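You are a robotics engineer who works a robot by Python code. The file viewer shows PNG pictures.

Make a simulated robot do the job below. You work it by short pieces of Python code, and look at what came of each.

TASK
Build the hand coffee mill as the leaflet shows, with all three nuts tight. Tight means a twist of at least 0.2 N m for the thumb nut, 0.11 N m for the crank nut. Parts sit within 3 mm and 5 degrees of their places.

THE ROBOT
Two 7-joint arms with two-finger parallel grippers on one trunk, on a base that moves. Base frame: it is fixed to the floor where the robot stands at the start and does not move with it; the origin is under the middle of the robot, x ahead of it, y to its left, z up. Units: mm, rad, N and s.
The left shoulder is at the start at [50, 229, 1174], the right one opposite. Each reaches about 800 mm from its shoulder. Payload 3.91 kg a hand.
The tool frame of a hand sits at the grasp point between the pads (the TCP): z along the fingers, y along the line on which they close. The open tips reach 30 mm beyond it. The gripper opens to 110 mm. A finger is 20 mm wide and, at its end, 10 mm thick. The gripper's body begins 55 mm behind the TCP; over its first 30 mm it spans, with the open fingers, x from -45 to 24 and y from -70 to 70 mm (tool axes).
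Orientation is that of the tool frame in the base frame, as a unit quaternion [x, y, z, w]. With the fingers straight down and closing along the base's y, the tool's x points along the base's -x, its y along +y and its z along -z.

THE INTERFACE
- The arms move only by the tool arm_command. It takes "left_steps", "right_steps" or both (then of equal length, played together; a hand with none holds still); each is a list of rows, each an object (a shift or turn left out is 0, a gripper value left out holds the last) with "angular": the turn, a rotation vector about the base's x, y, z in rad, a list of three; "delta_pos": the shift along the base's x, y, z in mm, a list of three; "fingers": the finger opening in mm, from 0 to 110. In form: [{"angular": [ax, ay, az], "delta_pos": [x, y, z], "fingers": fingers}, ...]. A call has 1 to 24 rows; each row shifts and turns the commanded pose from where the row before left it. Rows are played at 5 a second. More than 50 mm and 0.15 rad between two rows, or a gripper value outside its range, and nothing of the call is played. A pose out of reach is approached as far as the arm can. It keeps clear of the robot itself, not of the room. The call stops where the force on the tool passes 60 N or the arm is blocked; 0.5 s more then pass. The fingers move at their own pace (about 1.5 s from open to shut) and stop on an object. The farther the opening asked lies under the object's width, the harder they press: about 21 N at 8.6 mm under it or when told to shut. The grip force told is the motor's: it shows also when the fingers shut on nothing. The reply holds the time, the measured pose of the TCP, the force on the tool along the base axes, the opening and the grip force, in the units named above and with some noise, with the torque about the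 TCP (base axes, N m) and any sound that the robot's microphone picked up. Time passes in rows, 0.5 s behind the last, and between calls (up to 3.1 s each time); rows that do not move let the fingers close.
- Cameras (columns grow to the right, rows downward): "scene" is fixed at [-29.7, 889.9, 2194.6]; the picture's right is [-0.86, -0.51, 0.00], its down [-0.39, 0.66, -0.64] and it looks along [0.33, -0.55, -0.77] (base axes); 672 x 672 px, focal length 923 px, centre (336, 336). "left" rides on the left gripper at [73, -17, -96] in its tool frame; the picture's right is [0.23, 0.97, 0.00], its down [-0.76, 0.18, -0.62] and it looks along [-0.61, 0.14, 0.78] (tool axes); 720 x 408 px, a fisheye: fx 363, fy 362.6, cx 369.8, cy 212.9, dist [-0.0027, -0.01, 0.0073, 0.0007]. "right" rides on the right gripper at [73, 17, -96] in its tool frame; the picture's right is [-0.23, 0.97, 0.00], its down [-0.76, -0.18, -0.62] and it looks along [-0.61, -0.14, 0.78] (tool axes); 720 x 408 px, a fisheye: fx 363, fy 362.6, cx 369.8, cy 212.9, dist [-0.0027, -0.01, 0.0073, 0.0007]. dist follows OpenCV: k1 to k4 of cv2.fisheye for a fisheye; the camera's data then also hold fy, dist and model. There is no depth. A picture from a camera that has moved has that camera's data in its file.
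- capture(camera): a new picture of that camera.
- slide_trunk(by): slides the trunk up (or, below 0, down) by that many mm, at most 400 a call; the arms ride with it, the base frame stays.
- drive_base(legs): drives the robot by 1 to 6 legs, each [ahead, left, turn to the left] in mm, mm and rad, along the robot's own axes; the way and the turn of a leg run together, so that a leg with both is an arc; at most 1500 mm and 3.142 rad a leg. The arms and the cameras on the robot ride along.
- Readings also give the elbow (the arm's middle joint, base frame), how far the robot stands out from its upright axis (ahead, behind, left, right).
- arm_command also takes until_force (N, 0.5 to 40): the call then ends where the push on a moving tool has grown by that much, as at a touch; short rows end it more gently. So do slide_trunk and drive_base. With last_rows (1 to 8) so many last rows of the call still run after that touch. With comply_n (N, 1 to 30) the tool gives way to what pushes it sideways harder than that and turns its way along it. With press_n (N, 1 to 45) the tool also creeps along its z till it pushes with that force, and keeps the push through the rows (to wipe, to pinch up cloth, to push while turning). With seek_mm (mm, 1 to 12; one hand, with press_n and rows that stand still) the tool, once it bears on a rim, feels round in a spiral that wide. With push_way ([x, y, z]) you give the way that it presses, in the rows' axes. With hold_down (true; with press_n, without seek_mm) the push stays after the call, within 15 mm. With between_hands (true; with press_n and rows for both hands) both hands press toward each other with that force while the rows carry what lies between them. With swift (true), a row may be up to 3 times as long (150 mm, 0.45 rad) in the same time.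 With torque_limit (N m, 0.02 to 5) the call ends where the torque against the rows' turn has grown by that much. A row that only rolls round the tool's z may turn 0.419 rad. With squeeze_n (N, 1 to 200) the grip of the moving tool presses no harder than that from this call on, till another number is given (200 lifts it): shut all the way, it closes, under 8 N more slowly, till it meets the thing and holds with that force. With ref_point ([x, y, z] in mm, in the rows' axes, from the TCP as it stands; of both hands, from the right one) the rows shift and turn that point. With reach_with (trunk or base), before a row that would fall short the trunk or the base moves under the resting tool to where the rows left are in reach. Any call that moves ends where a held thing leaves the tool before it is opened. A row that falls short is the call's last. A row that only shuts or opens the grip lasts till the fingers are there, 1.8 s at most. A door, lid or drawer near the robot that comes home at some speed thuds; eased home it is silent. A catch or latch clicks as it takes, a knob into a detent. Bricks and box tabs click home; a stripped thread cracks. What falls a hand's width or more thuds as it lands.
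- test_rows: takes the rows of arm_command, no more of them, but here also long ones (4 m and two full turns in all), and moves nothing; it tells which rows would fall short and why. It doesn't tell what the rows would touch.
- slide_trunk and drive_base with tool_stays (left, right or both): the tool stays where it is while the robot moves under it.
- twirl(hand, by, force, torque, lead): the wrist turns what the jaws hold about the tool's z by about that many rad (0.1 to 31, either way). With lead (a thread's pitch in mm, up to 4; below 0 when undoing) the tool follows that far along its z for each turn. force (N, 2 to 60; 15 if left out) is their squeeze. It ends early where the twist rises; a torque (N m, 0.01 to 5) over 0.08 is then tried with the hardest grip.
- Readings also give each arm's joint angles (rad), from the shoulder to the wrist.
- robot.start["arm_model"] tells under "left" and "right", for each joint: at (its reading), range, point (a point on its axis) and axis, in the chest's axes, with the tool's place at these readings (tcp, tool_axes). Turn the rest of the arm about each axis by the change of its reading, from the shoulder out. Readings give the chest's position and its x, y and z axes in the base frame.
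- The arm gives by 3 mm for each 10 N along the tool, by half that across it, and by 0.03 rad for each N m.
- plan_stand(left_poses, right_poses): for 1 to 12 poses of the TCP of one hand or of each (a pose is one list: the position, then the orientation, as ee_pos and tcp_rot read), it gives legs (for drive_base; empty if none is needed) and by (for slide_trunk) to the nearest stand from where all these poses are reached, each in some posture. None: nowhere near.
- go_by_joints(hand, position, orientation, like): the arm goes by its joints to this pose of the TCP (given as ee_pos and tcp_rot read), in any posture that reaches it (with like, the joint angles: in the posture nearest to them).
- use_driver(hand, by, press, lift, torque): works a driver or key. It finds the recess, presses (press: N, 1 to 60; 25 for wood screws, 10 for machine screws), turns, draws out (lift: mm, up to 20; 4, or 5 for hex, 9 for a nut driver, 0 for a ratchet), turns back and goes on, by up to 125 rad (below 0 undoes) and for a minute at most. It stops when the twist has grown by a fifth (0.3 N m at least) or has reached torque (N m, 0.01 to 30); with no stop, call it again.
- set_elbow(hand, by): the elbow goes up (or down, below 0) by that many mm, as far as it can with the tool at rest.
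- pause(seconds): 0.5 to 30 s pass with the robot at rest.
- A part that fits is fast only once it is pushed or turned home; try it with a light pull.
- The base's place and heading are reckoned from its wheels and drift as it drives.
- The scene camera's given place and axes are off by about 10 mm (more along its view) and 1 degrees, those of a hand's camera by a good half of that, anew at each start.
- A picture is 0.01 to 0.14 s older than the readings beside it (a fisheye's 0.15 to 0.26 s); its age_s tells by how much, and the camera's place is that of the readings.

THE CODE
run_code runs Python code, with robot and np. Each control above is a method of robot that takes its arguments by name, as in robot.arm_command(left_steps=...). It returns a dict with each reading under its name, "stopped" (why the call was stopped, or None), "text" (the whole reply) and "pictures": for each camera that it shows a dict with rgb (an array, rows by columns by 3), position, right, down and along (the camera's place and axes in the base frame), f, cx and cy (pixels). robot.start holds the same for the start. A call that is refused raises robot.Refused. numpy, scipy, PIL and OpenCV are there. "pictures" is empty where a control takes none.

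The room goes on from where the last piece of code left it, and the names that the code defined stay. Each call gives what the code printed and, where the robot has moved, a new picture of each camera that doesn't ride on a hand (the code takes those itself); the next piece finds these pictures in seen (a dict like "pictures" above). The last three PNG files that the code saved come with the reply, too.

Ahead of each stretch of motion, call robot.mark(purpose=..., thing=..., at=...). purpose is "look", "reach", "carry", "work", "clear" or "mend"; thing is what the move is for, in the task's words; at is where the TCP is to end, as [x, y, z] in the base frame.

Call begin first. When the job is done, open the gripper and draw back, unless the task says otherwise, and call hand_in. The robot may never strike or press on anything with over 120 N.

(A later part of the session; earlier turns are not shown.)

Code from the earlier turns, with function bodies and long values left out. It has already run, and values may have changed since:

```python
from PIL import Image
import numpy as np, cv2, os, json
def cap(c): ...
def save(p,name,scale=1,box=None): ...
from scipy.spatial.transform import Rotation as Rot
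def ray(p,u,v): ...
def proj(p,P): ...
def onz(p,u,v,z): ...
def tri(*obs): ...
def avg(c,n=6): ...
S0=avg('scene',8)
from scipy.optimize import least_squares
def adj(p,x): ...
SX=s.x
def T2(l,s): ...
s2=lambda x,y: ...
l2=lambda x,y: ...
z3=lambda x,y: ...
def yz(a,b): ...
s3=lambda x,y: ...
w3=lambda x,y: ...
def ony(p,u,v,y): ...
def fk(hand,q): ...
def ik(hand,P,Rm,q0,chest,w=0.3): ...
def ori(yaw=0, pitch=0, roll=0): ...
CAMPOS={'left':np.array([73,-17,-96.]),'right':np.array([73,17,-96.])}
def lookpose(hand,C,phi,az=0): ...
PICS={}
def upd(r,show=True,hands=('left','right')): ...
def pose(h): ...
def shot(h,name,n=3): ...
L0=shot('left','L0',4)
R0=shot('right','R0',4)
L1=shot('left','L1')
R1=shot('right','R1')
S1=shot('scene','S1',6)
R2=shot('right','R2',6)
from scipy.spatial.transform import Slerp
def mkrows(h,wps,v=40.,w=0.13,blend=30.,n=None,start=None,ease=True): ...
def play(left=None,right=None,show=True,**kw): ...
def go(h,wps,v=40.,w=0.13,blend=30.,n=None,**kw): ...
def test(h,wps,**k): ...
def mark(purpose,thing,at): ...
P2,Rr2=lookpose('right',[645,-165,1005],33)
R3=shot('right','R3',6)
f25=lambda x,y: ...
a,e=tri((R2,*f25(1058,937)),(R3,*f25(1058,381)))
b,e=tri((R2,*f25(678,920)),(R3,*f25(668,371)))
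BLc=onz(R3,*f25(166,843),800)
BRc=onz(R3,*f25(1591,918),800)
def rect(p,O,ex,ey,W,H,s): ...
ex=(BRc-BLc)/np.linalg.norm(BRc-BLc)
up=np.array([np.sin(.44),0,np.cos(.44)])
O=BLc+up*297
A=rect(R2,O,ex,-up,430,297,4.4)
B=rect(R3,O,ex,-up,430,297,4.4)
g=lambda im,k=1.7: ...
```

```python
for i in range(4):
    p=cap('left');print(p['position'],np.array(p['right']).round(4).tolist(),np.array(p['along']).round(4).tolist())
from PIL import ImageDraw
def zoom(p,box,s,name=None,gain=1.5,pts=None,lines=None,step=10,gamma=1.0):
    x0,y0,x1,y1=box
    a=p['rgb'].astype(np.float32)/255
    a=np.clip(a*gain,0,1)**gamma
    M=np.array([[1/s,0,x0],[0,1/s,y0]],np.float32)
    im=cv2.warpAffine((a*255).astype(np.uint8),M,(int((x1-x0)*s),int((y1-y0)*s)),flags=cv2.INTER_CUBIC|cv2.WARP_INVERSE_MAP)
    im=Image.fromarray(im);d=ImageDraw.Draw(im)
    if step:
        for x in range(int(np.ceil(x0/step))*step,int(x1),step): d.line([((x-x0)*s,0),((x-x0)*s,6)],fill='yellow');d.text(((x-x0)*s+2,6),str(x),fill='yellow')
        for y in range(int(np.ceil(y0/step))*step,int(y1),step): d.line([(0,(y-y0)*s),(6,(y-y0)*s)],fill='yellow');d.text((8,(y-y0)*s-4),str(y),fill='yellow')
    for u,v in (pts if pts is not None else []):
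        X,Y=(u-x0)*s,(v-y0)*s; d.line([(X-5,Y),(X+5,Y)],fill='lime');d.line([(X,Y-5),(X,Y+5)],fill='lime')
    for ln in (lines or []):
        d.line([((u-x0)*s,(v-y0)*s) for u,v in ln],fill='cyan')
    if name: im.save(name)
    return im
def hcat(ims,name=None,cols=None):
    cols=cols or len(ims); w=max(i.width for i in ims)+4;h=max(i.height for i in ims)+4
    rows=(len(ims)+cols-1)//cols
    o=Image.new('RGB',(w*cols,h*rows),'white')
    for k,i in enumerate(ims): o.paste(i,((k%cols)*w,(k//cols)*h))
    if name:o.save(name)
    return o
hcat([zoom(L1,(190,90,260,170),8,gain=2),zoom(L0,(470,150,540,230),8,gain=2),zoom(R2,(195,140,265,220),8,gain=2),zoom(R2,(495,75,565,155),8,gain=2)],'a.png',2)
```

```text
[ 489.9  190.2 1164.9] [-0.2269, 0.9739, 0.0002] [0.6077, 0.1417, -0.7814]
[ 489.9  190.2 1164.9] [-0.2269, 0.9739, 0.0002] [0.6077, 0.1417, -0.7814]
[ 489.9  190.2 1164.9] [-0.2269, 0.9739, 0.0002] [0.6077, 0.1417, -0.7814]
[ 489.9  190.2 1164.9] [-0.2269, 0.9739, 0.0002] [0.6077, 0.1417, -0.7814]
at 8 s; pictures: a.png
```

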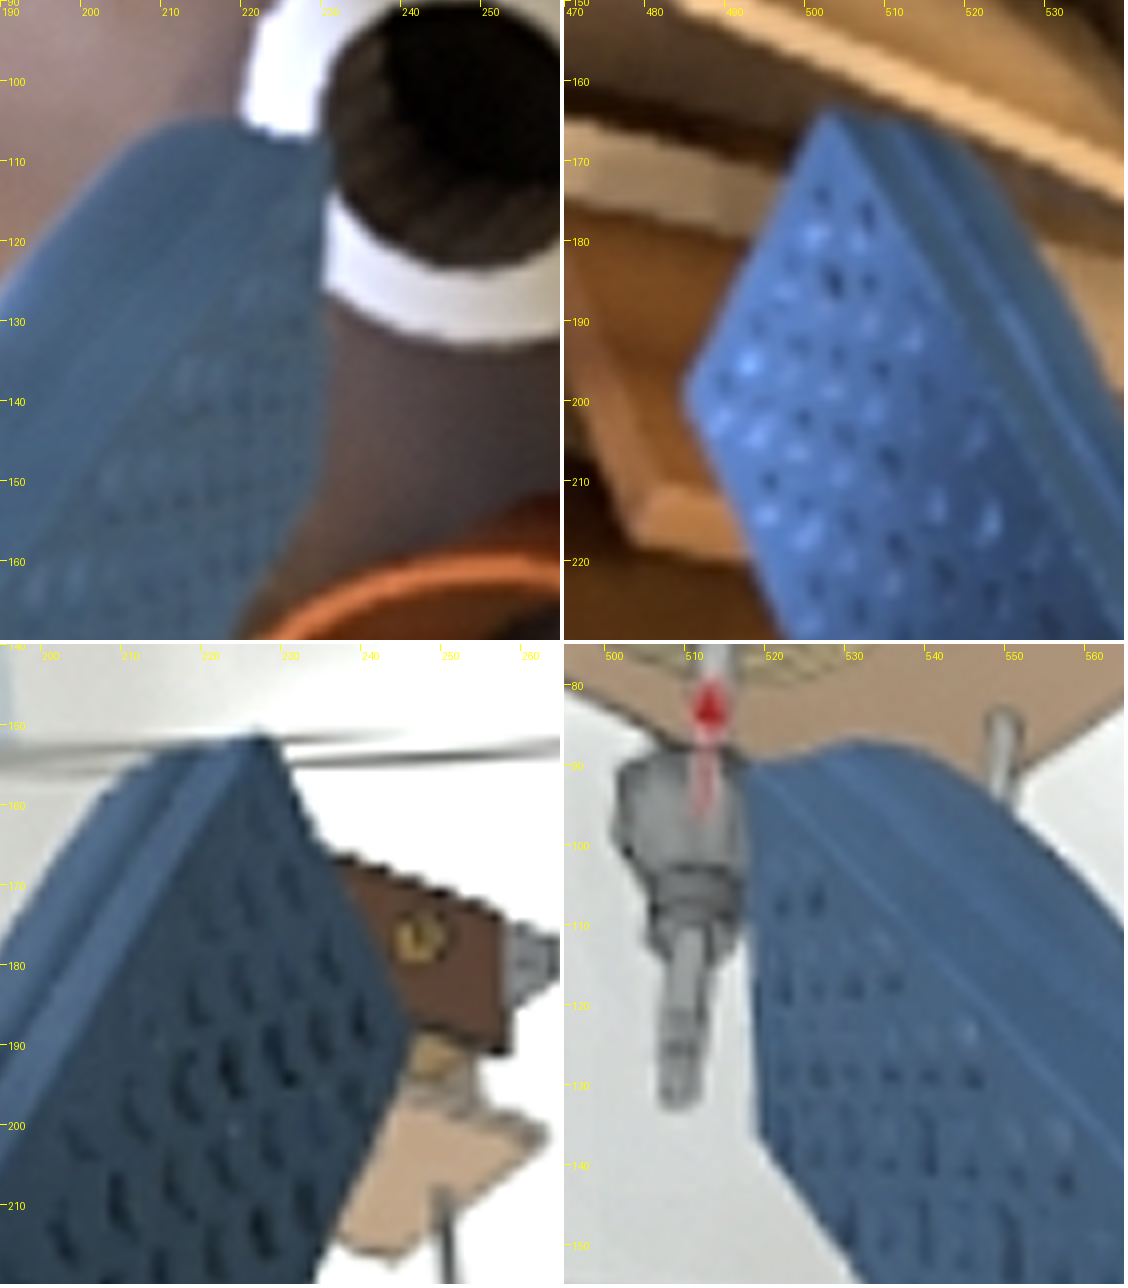

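```python
PICS['S0']=dict(S0,hand='scene')
OBS2={
'L0':dict(lidN=(845,53),lidC=(800,199),lidF=(762,328),nut1=(160,31),nut2=(107,17),bush1=(189,204),bush2=(134,200),cone=(25,152),brC=(116,353)),
'R0':dict(nut1=(843,292),nut2=(768,290),black=(853,352),bush1=(877,418),bush2=(808,430),cone=(683,430),w1=(606,325),w2=(586,373),lidN=(1329,193),lidC=(1314,284)),
'R1':dict(nut1=(555,202),nut2=(481,207),black=(581,270),bush1=(627,344),bush2=(557,360),w1=(346,252),w2=(343,304),lidN=(1158,56),lidC=(1158,173),brL=(648,487),brC=(558,502),brR=(474,517),hub=(592,447)),
'L1':dict(lidF=(496,92),brL=(20,223)),
}
def blob(p,u,v,r=3.5,sign=1,it=4,ch=None):
    g=p['rgb'].astype(float).mean(2) if ch is None else p['rgb'][...,ch].astype(float)
    s=8
    for _ in range(it):
        t=np.arange(-r*s,r*s+1)/s; X,Y=np.meshgrid(t,t)
        a=cv2.remap(g.astype(np.float32),(X+u).astype(np.float32),(Y+v).astype(np.float32),cv2.INTER_CUBIC)*sign
        m=X**2+Y**2<=r*r; rim=m&(X**2+Y**2>=(r*.8)**2)
        th=(np.median(a[rim])+a[m].min())/2
        w=np.clip(th-a,0,None)*m; w=np.minimum(w,w.max()*.5)
        u+=(w*X).sum()/w.sum();v+=(w*Y).sum()/w.sum()
    return float(u),float(v)
OBS={}
ims=[]
for pn,d in OBS2.items():
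    OBS[pn]={}
    for k,(x,y) in d.items():
        r=7.5 if (k=='lidC' and pn!='R0') else 5.5 if k.startswith(('lid','brC')) else 4
        u,v=blob(PICS[pn],*l2(x,y),r); OBS[pn][k]=(u,v)
        im=zoom(PICS[pn],(u-12,v-12,u+12,v+12),7,pts=[(u,v)],step=0,gain=1.8);ImageDraw.Draw(im).text((2,2),pn+' '+k,fill='red');ims.append(im)
hcat(ims,'a.png',9)
save(S1,'s.png',4,(200,220,450,500))
```

```text
at 8 s; pictures: a.png, s.png
```

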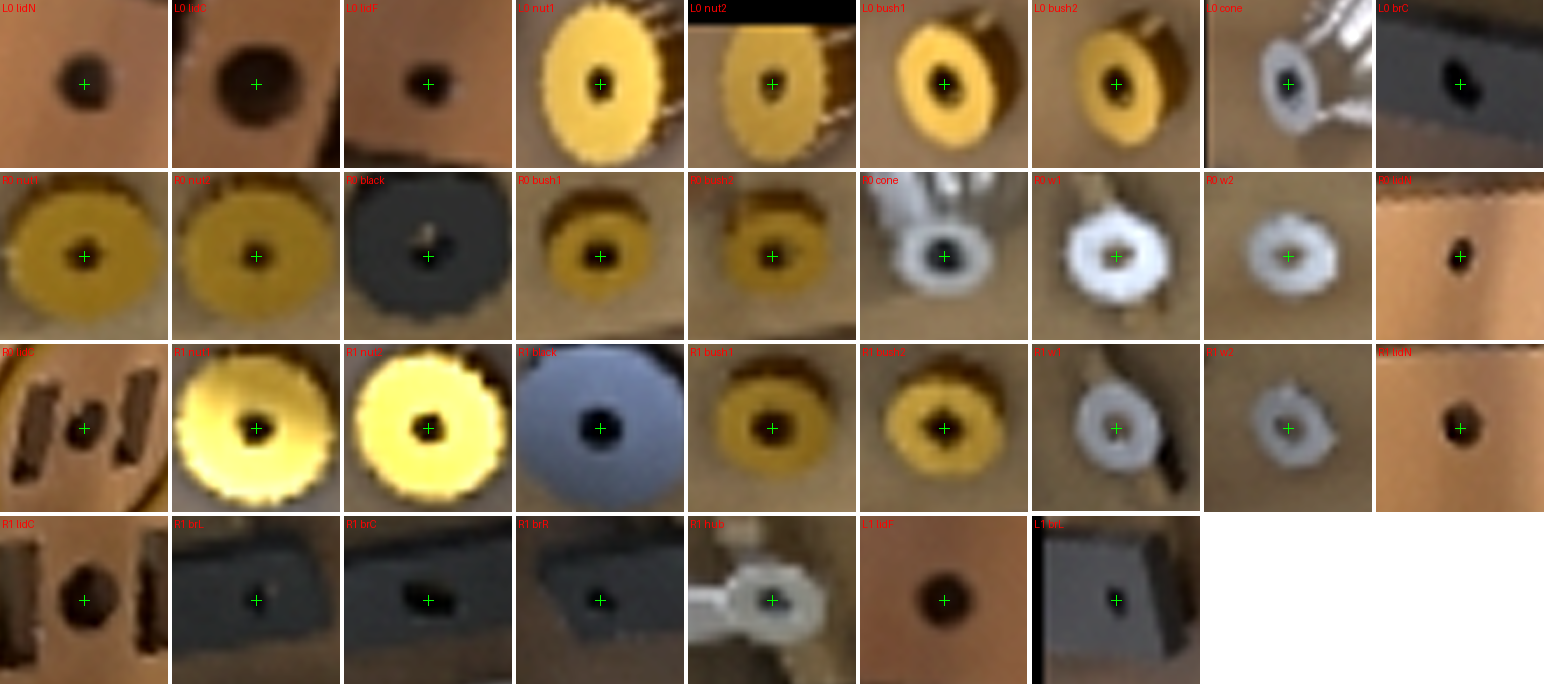

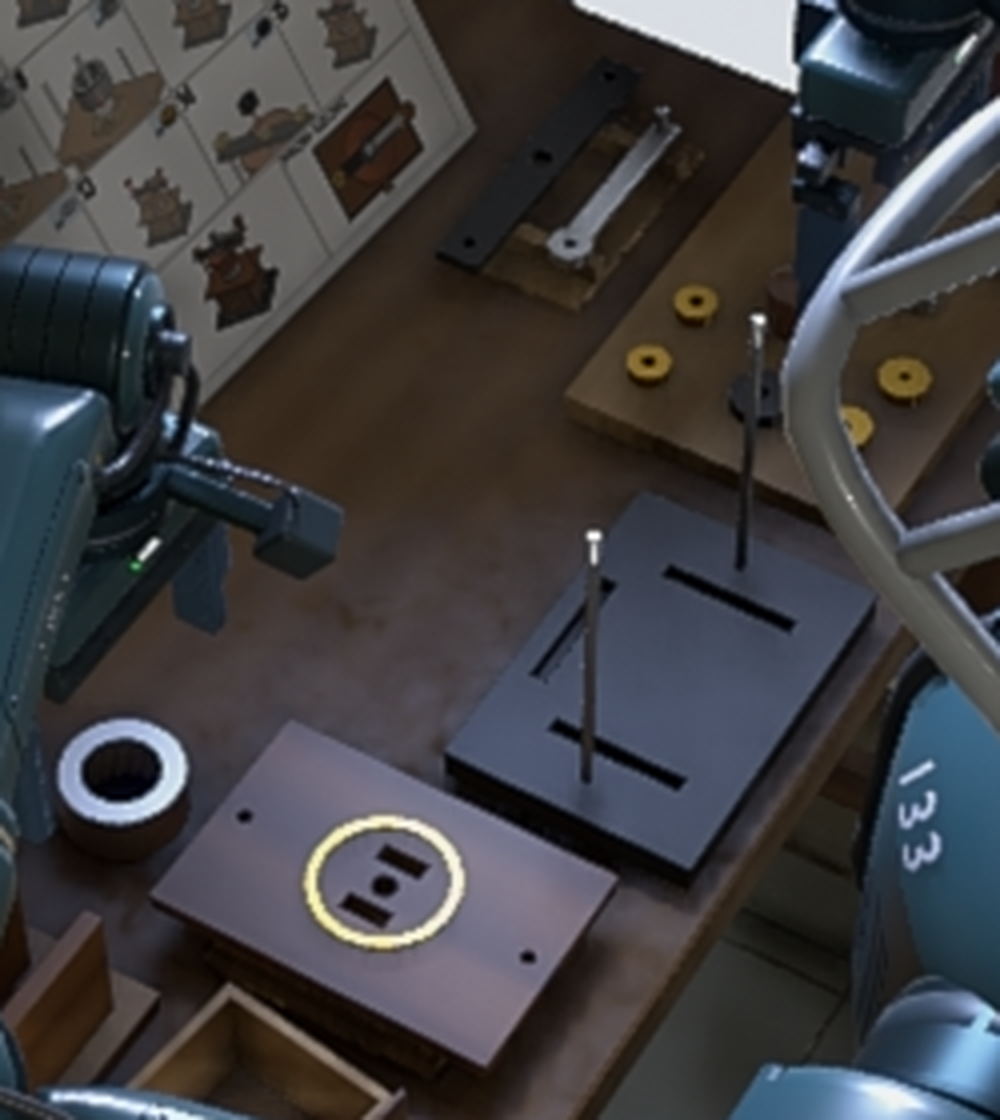

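```python
s4=lambda x,y:(200+x/4-.375,220+y/4-.375)
OBS['S1']={k:blob(S1,*s4(*uv),r) for k,(uv,r) in dict(lidF=((245,816),3.5),lidC=((385,885),4.5),lidN=((528,957),3.5),bush1=((648,361),3),bush2=((696,301),3),nut2=((904,376),3),brL=((469,242),3),brC=((542,156),4),brR=((608,75),3),hub=((571,243),3)).items()}
s5=lambda x,y:(230+x/4-.375,200+y/4-.375)
OBS['S0']={k:blob(S0,*s5(*uv),r) for k,(uv,r) in dict(nut1=((726,505),3),nut2=((785,456),3),cone=((716,286),2.5)).items()}
OBS['S1']['leafBR']=s4(476,128); OBS['R3']={'leafBR':f25(1591,918),'leafBL':f25(166,843),'g1':f25(1058,381),'g2':f25(668,371)}
OBS['R2']={'g1':f25(1058,937),'g2':f25(678,920)}
OBS['R1']['leafBR']=l2(565,530);OBS['R1']['leafBL']=l2(1060,466)
OBS['L0']['leafBL']=l2(625,513);OBS['L0']['leafBR']=l2(131,390)
def nominal_axes(h):
    s=1 if h=='left' else -1
    a=np.array([-0.6065,0.1414*s,0.7823]);r=np.array([0.2273*s,0.9738,0]);a/=np.linalg.norm(a);r-=a*(a@r);r/=np.linalg.norm(r)
    return np.array([r,np.cross(a,r),a])
def toolcam(h):
    A=nominal_axes(h)
    return dict(position=CAMPOS[h],right=A[0],down=A[1],along=A[2],f=363.,fy=362.6,cx=369.8,cy=212.9,dist=np.array([-0.0027,-0.01,0.0073,0.0007]),model='fisheye',hand=h)
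def tcp_of(p):
    A=np.array([p['right'],p['down'],p['along']]); Rm=Rot.from_matrix(A.T@nominal_axes(p['hand']))
    return np.array(p['position'])-Rm.apply(CAMPOS[p['hand']]),Rm
for k in('L0','L1','R0','R1','R2','R3'):
    t,Rm=tcp_of(PICS[k]);print(k,t,PICS[k]['tcp'],np.degrees((Rm*Rot.from_quat(PICS[k]['quat']).inv()).as_rotvec()))
FING={'left':[((10,-55,30),(231.0,107.3)),((-10,-55,30),(230.3,150.5)),((10,55,30),(502.8,163.3)),((-10,55,30),(484.5,199.5))],
'right':[((10,-55,30),(228.5,150.7)),((-10,-55,30),(246.5,187.5)),((10,55,30),(517.2,89.5)),((-10,55,30),(519.3,136.3))]}
def mount(p,x):
    A=np.array([p['right'],p['down'],p['along']]);q=dict(p)
    B=(A.T@Rot.from_rotvec(x[:3]).as_matrix()).T
    q['right'],q['down'],q['along']=B;q['position']=np.array(p['position'])+A.T@x[3:6]
    return q
def shift(p,b):
    if not np.any(b): return p
    q=dict(p);Rz=Rot.from_rotvec([0,0,b[2]]);c=np.array([450,-80,0])
    for k in('right','down','along'): q[k]=Rz.apply(p[k])
    q['position']=Rz.apply(np.array(p['position'])-c)+c+[b[0],b[1],0];return q
STAND={'L0':0,'R0':0,'L1':1,'R1':1,'R2':1,'R3':1}
CAL={'left':np.zeros(6),'right':np.zeros(6),'scene':np.zeros(6)};PT={};BS={}
def cal(p):
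    if isinstance(p,str):
        q=mount(PICS[p],CAL[PICS[p]['hand']])
        return shift(q,BS.get(STAND.get(p),np.zeros(3)))
    return mount(p,CAL[p['hand']])
def ba(ref,verbose=True,extra=None):
    names=sorted({k for d in OBS.values() for k in d if sum(k in e for e in OBS.values())>=2})
    st=sorted({STAND[k] for k in OBS if k in STAND}-{ref})
    X0=[tri(*[(cal(pn),*d[k]) for pn,d in OBS.items() if k in d])[0] for k in names]
    x0=np.r_[CAL['left'],CAL['right'],CAL['scene'],np.zeros(3*len(st)),np.ravel(X0)]
    o=18+3*len(st)
    def f(x,rep=False):
        C={'left':x[:6],'right':x[6:12],'scene':x[12:18]};B={s:x[18+3*i:21+3*i] for i,s in enumerate(st)}
        X=dict(zip(names,x[o:].reshape(-1,3)));res=[]
        for pn,d in OBS.items():
            p=shift(mount(PICS[pn],C[PICS[pn]['hand']]),B.get(STAND.get(pn),np.zeros(3)))
            ks=[k for k in d if k in X]
            if not ks: continue
            e=proj(p,np.array([X[k] for k in ks]))-np.array([d[k] for k in ks])
            wt=np.array([1.0 if k.startswith(('leaf','g','c_')) else .35 for k in ks])
            res.append((e/wt[:,None]).ravel())
            if rep: print(pn,'rms %.2f'%np.sqrt((e**2).mean()),{k:ee.round(1).tolist() for k,ee in zip(ks,e) if np.abs(ee).max()>.8})
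        for h in('left','right'):
            p=mount(toolcam(h),C[h]);e=proj(p,np.array([a for a,b in FING[h]],float))-np.array([b for a,b in FING[h]])
            res.append(e.ravel()/.8)
            if rep: print('fing',h,e.round(1).tolist())
            res+= [C[h][:3]/.008,C[h][3:]/4]
        res+=[C['scene'][:3]/.02,C['scene'][3:]/15]
        for b in B.values(): res.append(b/[4,4,.008])
        if extra: res.append(extra(X))
        return np.concatenate(res)
    s=least_squares(f,x0,loss='soft_l1',x_scale='jac');x=s.x
    CAL.update(left=x[:6],right=x[6:12],scene=x[12:18]);BS.clear();BS.update({s_:x[18+3*i:21+3*i] for i,s_ in enumerate(st)})
    PT.update(zip(names,x[o:].reshape(-1,3)))
    cov=np.linalg.pinv(s.jac.T@s.jac);sd=np.sqrt(np.diag(cov))
    if verbose:
        f(x,True)
        for i,h in enumerate(CAL): print(h,np.degrees(CAL[h][:3]),CAL[h][3:],'sd',np.degrees(sd[6*i:6*i+3]),sd[6*i+3:6*i+6])
        print({k:v.round(4).tolist() for k,v in BS.items()})
        for i,k in enumerate(names): print(k,PT[k].round(1),sd[o+3*i:o+3*i+3].round(1))
CAL['scene']=np.r_[np.array([S0['right'],S0['down'],S0['along']])@SX[:3],0,0,0]
ba(1)
```

```text
L0 [ 462.4   55.7 1067.4] [ 463.8   55.7 1066.8] [-0. -0.  0.]
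L1 [ 562.45  206.17 1069.12] [ 561.8  206.6 1068.4] [ 0.04 -0.01 -0.04]
R0 [ 302.02 -289.39 1128.03] [ 302.3 -289.1 1128.5] [-0.21 -0.    0.17]
R1 [ 401.21 -137.26 1128.09] [ 400.  -136.7 1127.7] [-0.07 -0.08  0.12]
R2 [ 775.55 -166.12 1020.04] [ 774.2 -164.9 1019. ] [-0.15  0.01 -0.07]
R3 [ 747.92 -166.38  939.95] [ 747.4 -167.2  939.2] [-0.01  0.03  0.06]
L0 rms 0.27 {'leafBR': [-0.9, -0.3]}
R0 rms 0.17 {}
R1 rms 0.31 {'leafBR': [-0.2, 1.3]}
L1 rms 0.25 {}
S1 rms 0.13 {}
S0 rms 0.13 {}
R3 rms 0.44 {'g1': [-0.8, -0.0]}
R2 rms 0.60 {'g1': [0.9, 0.0], 'g2': [0.8, -0.0]}
fing left [[0.6, -1.1], [-0.6, 0.7], [0.5, -0.4], [-0.2, 0.5]]
fing right [[-0.1, -1.1], [1.7, 2.7], [-0.1, -0.4], [-1.0, 0.9]]
left [-0.93  0.92  0.07] [-1.76  0.68  5.17] sd [0.24 0.18 0.13] [0.58 0.66 0.54]
right [-0.55  0.47  0.14] [-2.23  5.7  14.62] sd [0.16 0.13 0.13] [0.43 0.46 0.49]
scene [1.65 0.2  0.26] [ 5.23  1.23 -5.1 ] sd [0.26 0.26 0.19] [7.89 7.79 6.34]
{0: [-0.3642, -0.3142, -0.0044]}
black [ 513.1 -262.   820.1] [1.5 1.2 2.4]
brC [ 694.  -350.7  824.3] [2.3 2.1 2.8]
brL [ 695. -277.  823.] [1.9 1.5 2.5]
brR [ 696.1 -428.   820.4] [2.8 3.  3.7]
bush1 [ 572.4 -251.7  820.3] [1.2 1.2 1.9]
bush2 [ 572.8 -302.8  819.3] [1.3 1.4 2.1]
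cone [ 532.  -382.1  840.5] [1.3 1.6 2.2]
g1 [ 828.1 -205.4  923.7] [3.5 0.9 2.2]
g2 [ 834.3 -123.6  923.4] [3.7 1.1 2.2]
hub [ 649.1 -303.7  821.2] [2.1 1.8 2.9]
leafBL [771.3  49.3 805.2] [1.4 1.6 1.9]
leafBR [ 747.1 -369.5  804.5] [1.7 2.8 3.1]
lidC [511.8  99.7 831.6] [1.  0.7 1.8]
lidF [586.4  99.5 833.1] [1.1 0.7 1.5]
lidN [436.9 100.  831.3] [0.8 0.7 1.8]
nut1 [ 464.3 -261.1  822.3] [1.  1.1 1.8]
nut2 [ 454.  -306.9  821.9] [1.1 1.2 2. ]
w1 [ 454.1 -413.2  818.6] [1.4 1.7 2.4]
w2 [ 491.3 -443.4  810.1] [1.5 1.9 2.6]
at 8 s; pictures: none, as the robot has not moved
```

```python
zoom(L1,(310,30,490,210),8,'a.png',gain=2.2)
zoom(R1,(325,-2,535,170),7,'b.png',gain=2.5)
zoom(L0,(460,40,620,200),8,'c.png',gain=1.8)
```

```text
at 8 s; pictures: a.png, b.png, c.png
```

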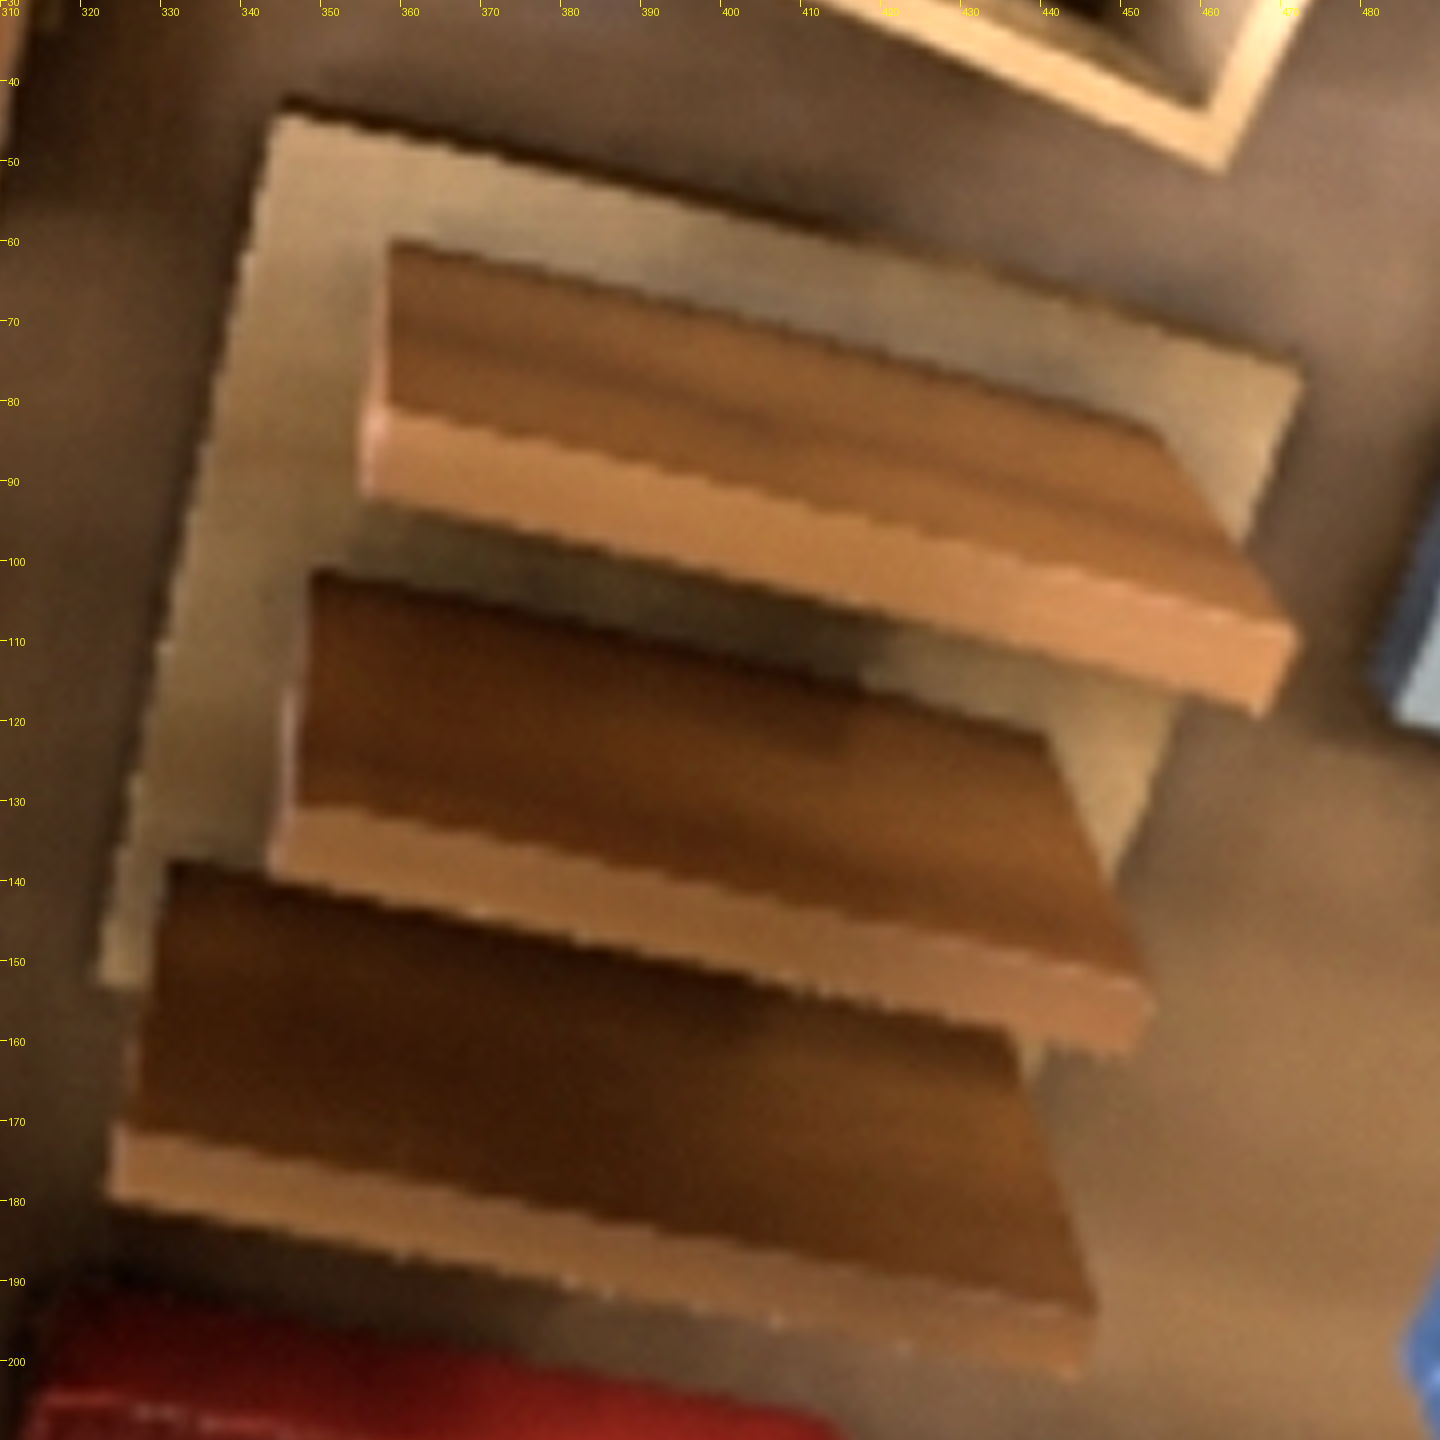

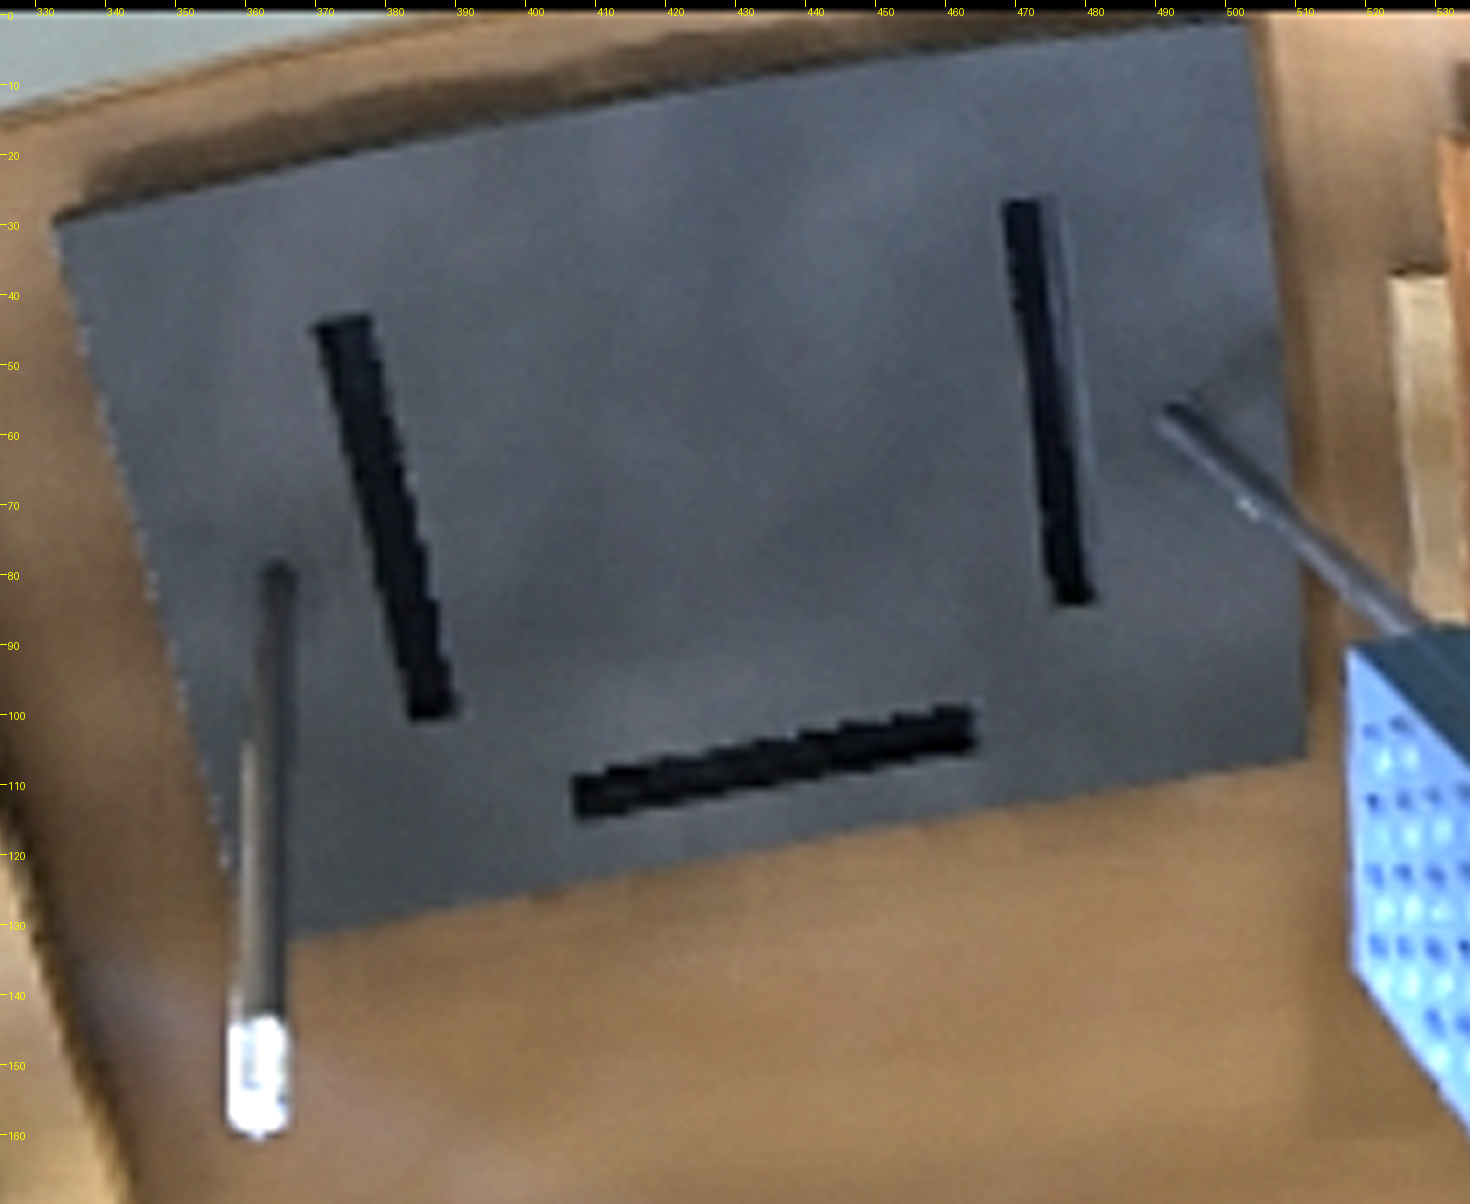

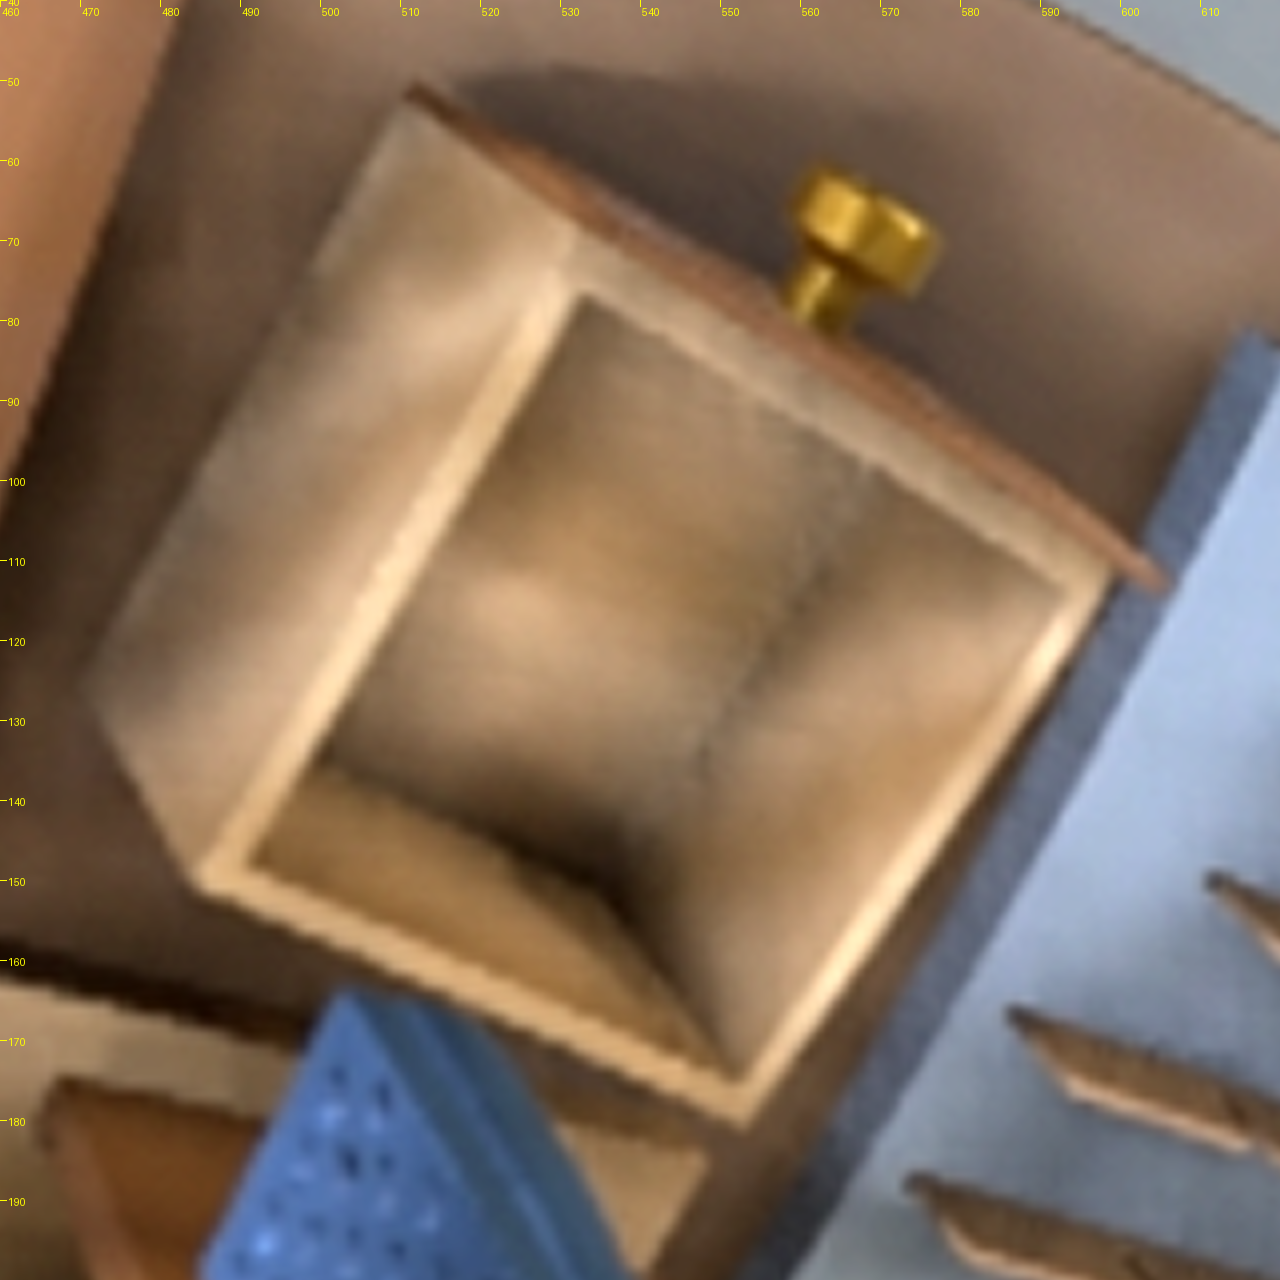

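```python
hcat([zoom(L0,(130,-2,340,110),7,gain=2.5),zoom(L0,(415,150,560,290),5,gain=2.2)],'a.png',1)
hcat([zoom(S1,(305,335,425,445),7,gain=2.2),zoom(S0,(135,412,305,555),6,gain=2.2)],'b.png',2)
hcat([zoom(R1,(605,10,720,200),6,gain=2),zoom(R0,(470,60,690,235),5,gain=2.5)],'c.png',2)
```

```text
at 8 s; pictures: a.png
```

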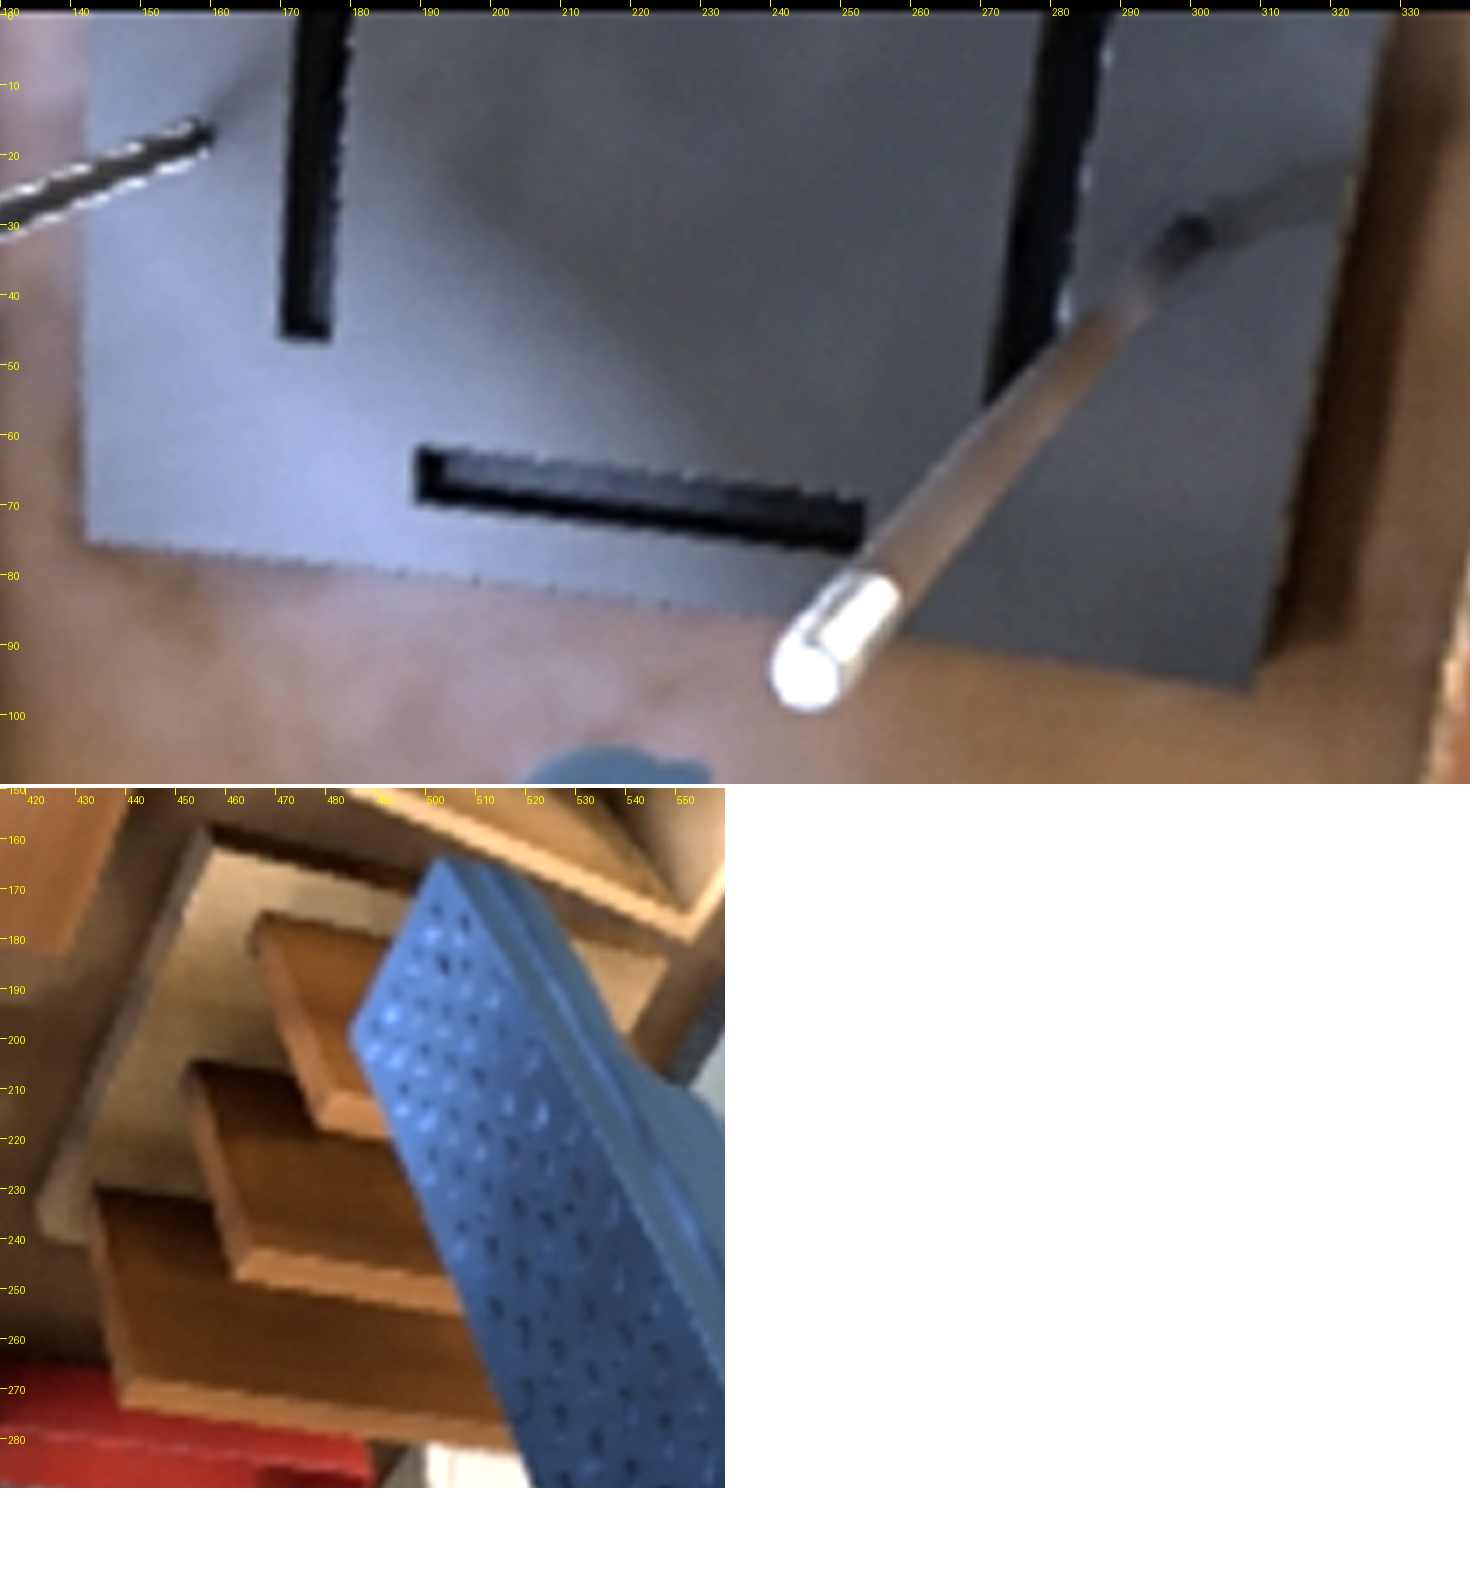

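View /workdir/runs/start0/b.png

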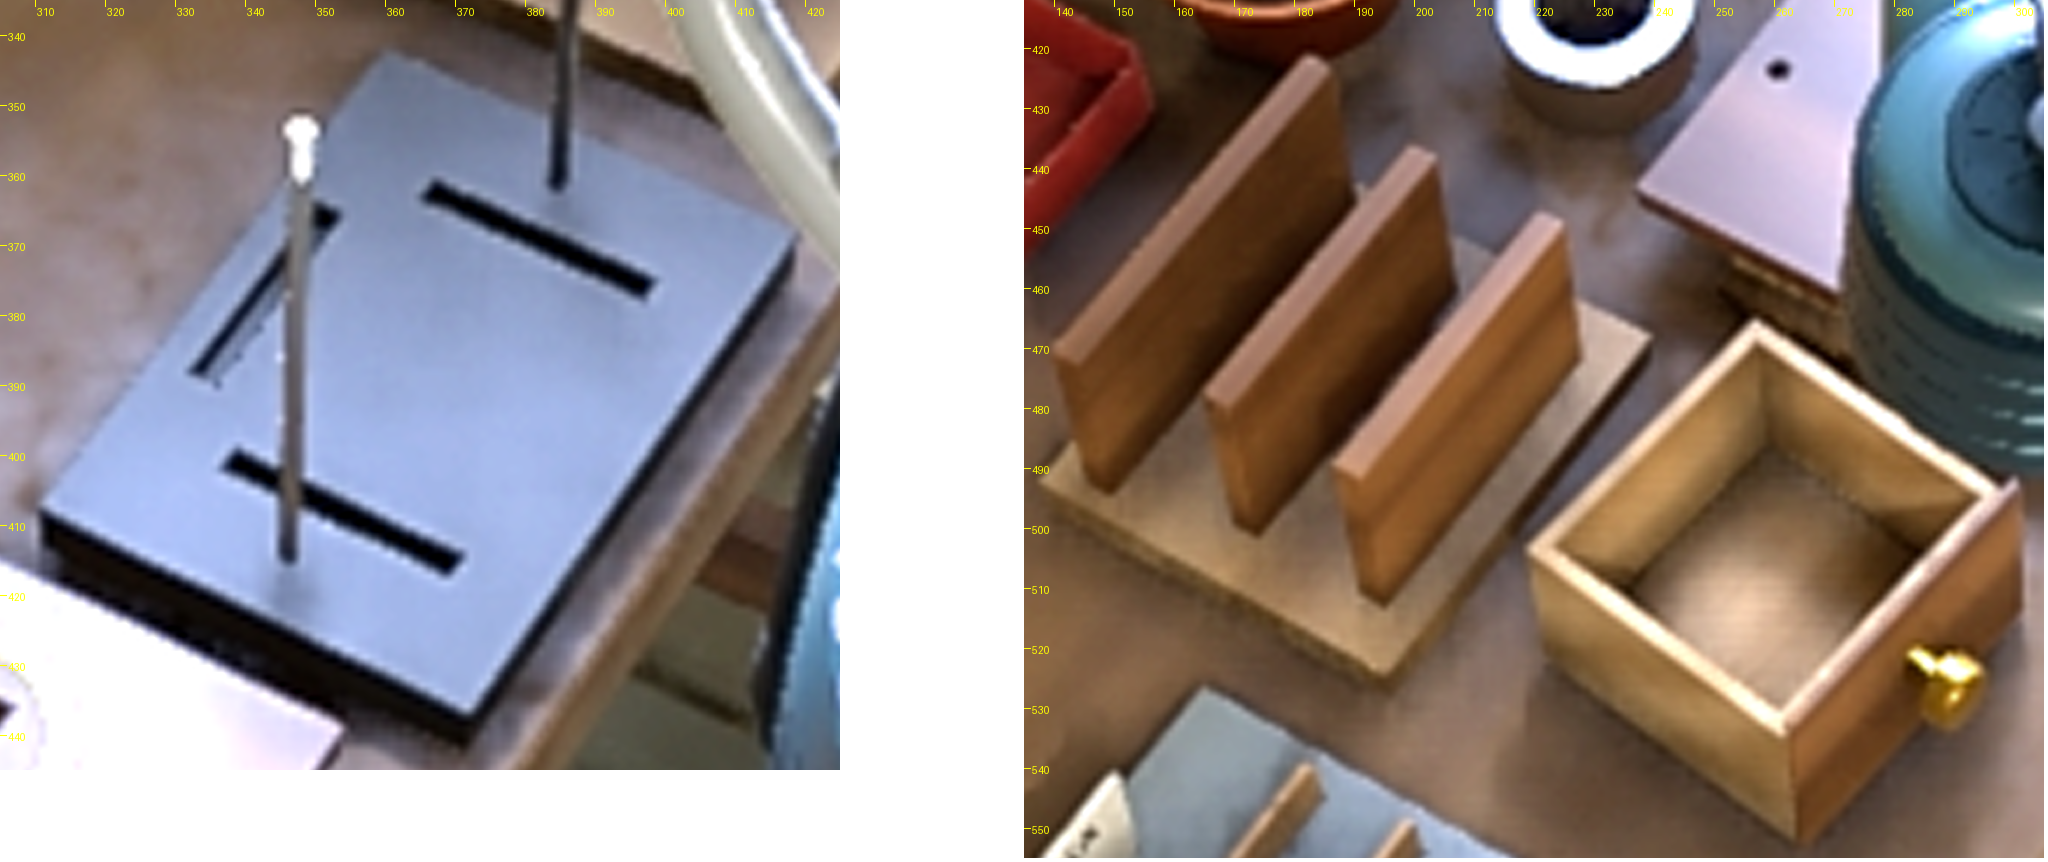

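```python
zoom(S1,(305,335,425,445),8,'a.png',gain=2.2);zoom(S0,(135,412,305,555),7,'b.png',gain=2.2)
zoom(R1,(605,10,720,200),6,'c.png',gain=2)
```

```text
at 8 s; pictures: a.png, b.png, c.png
```

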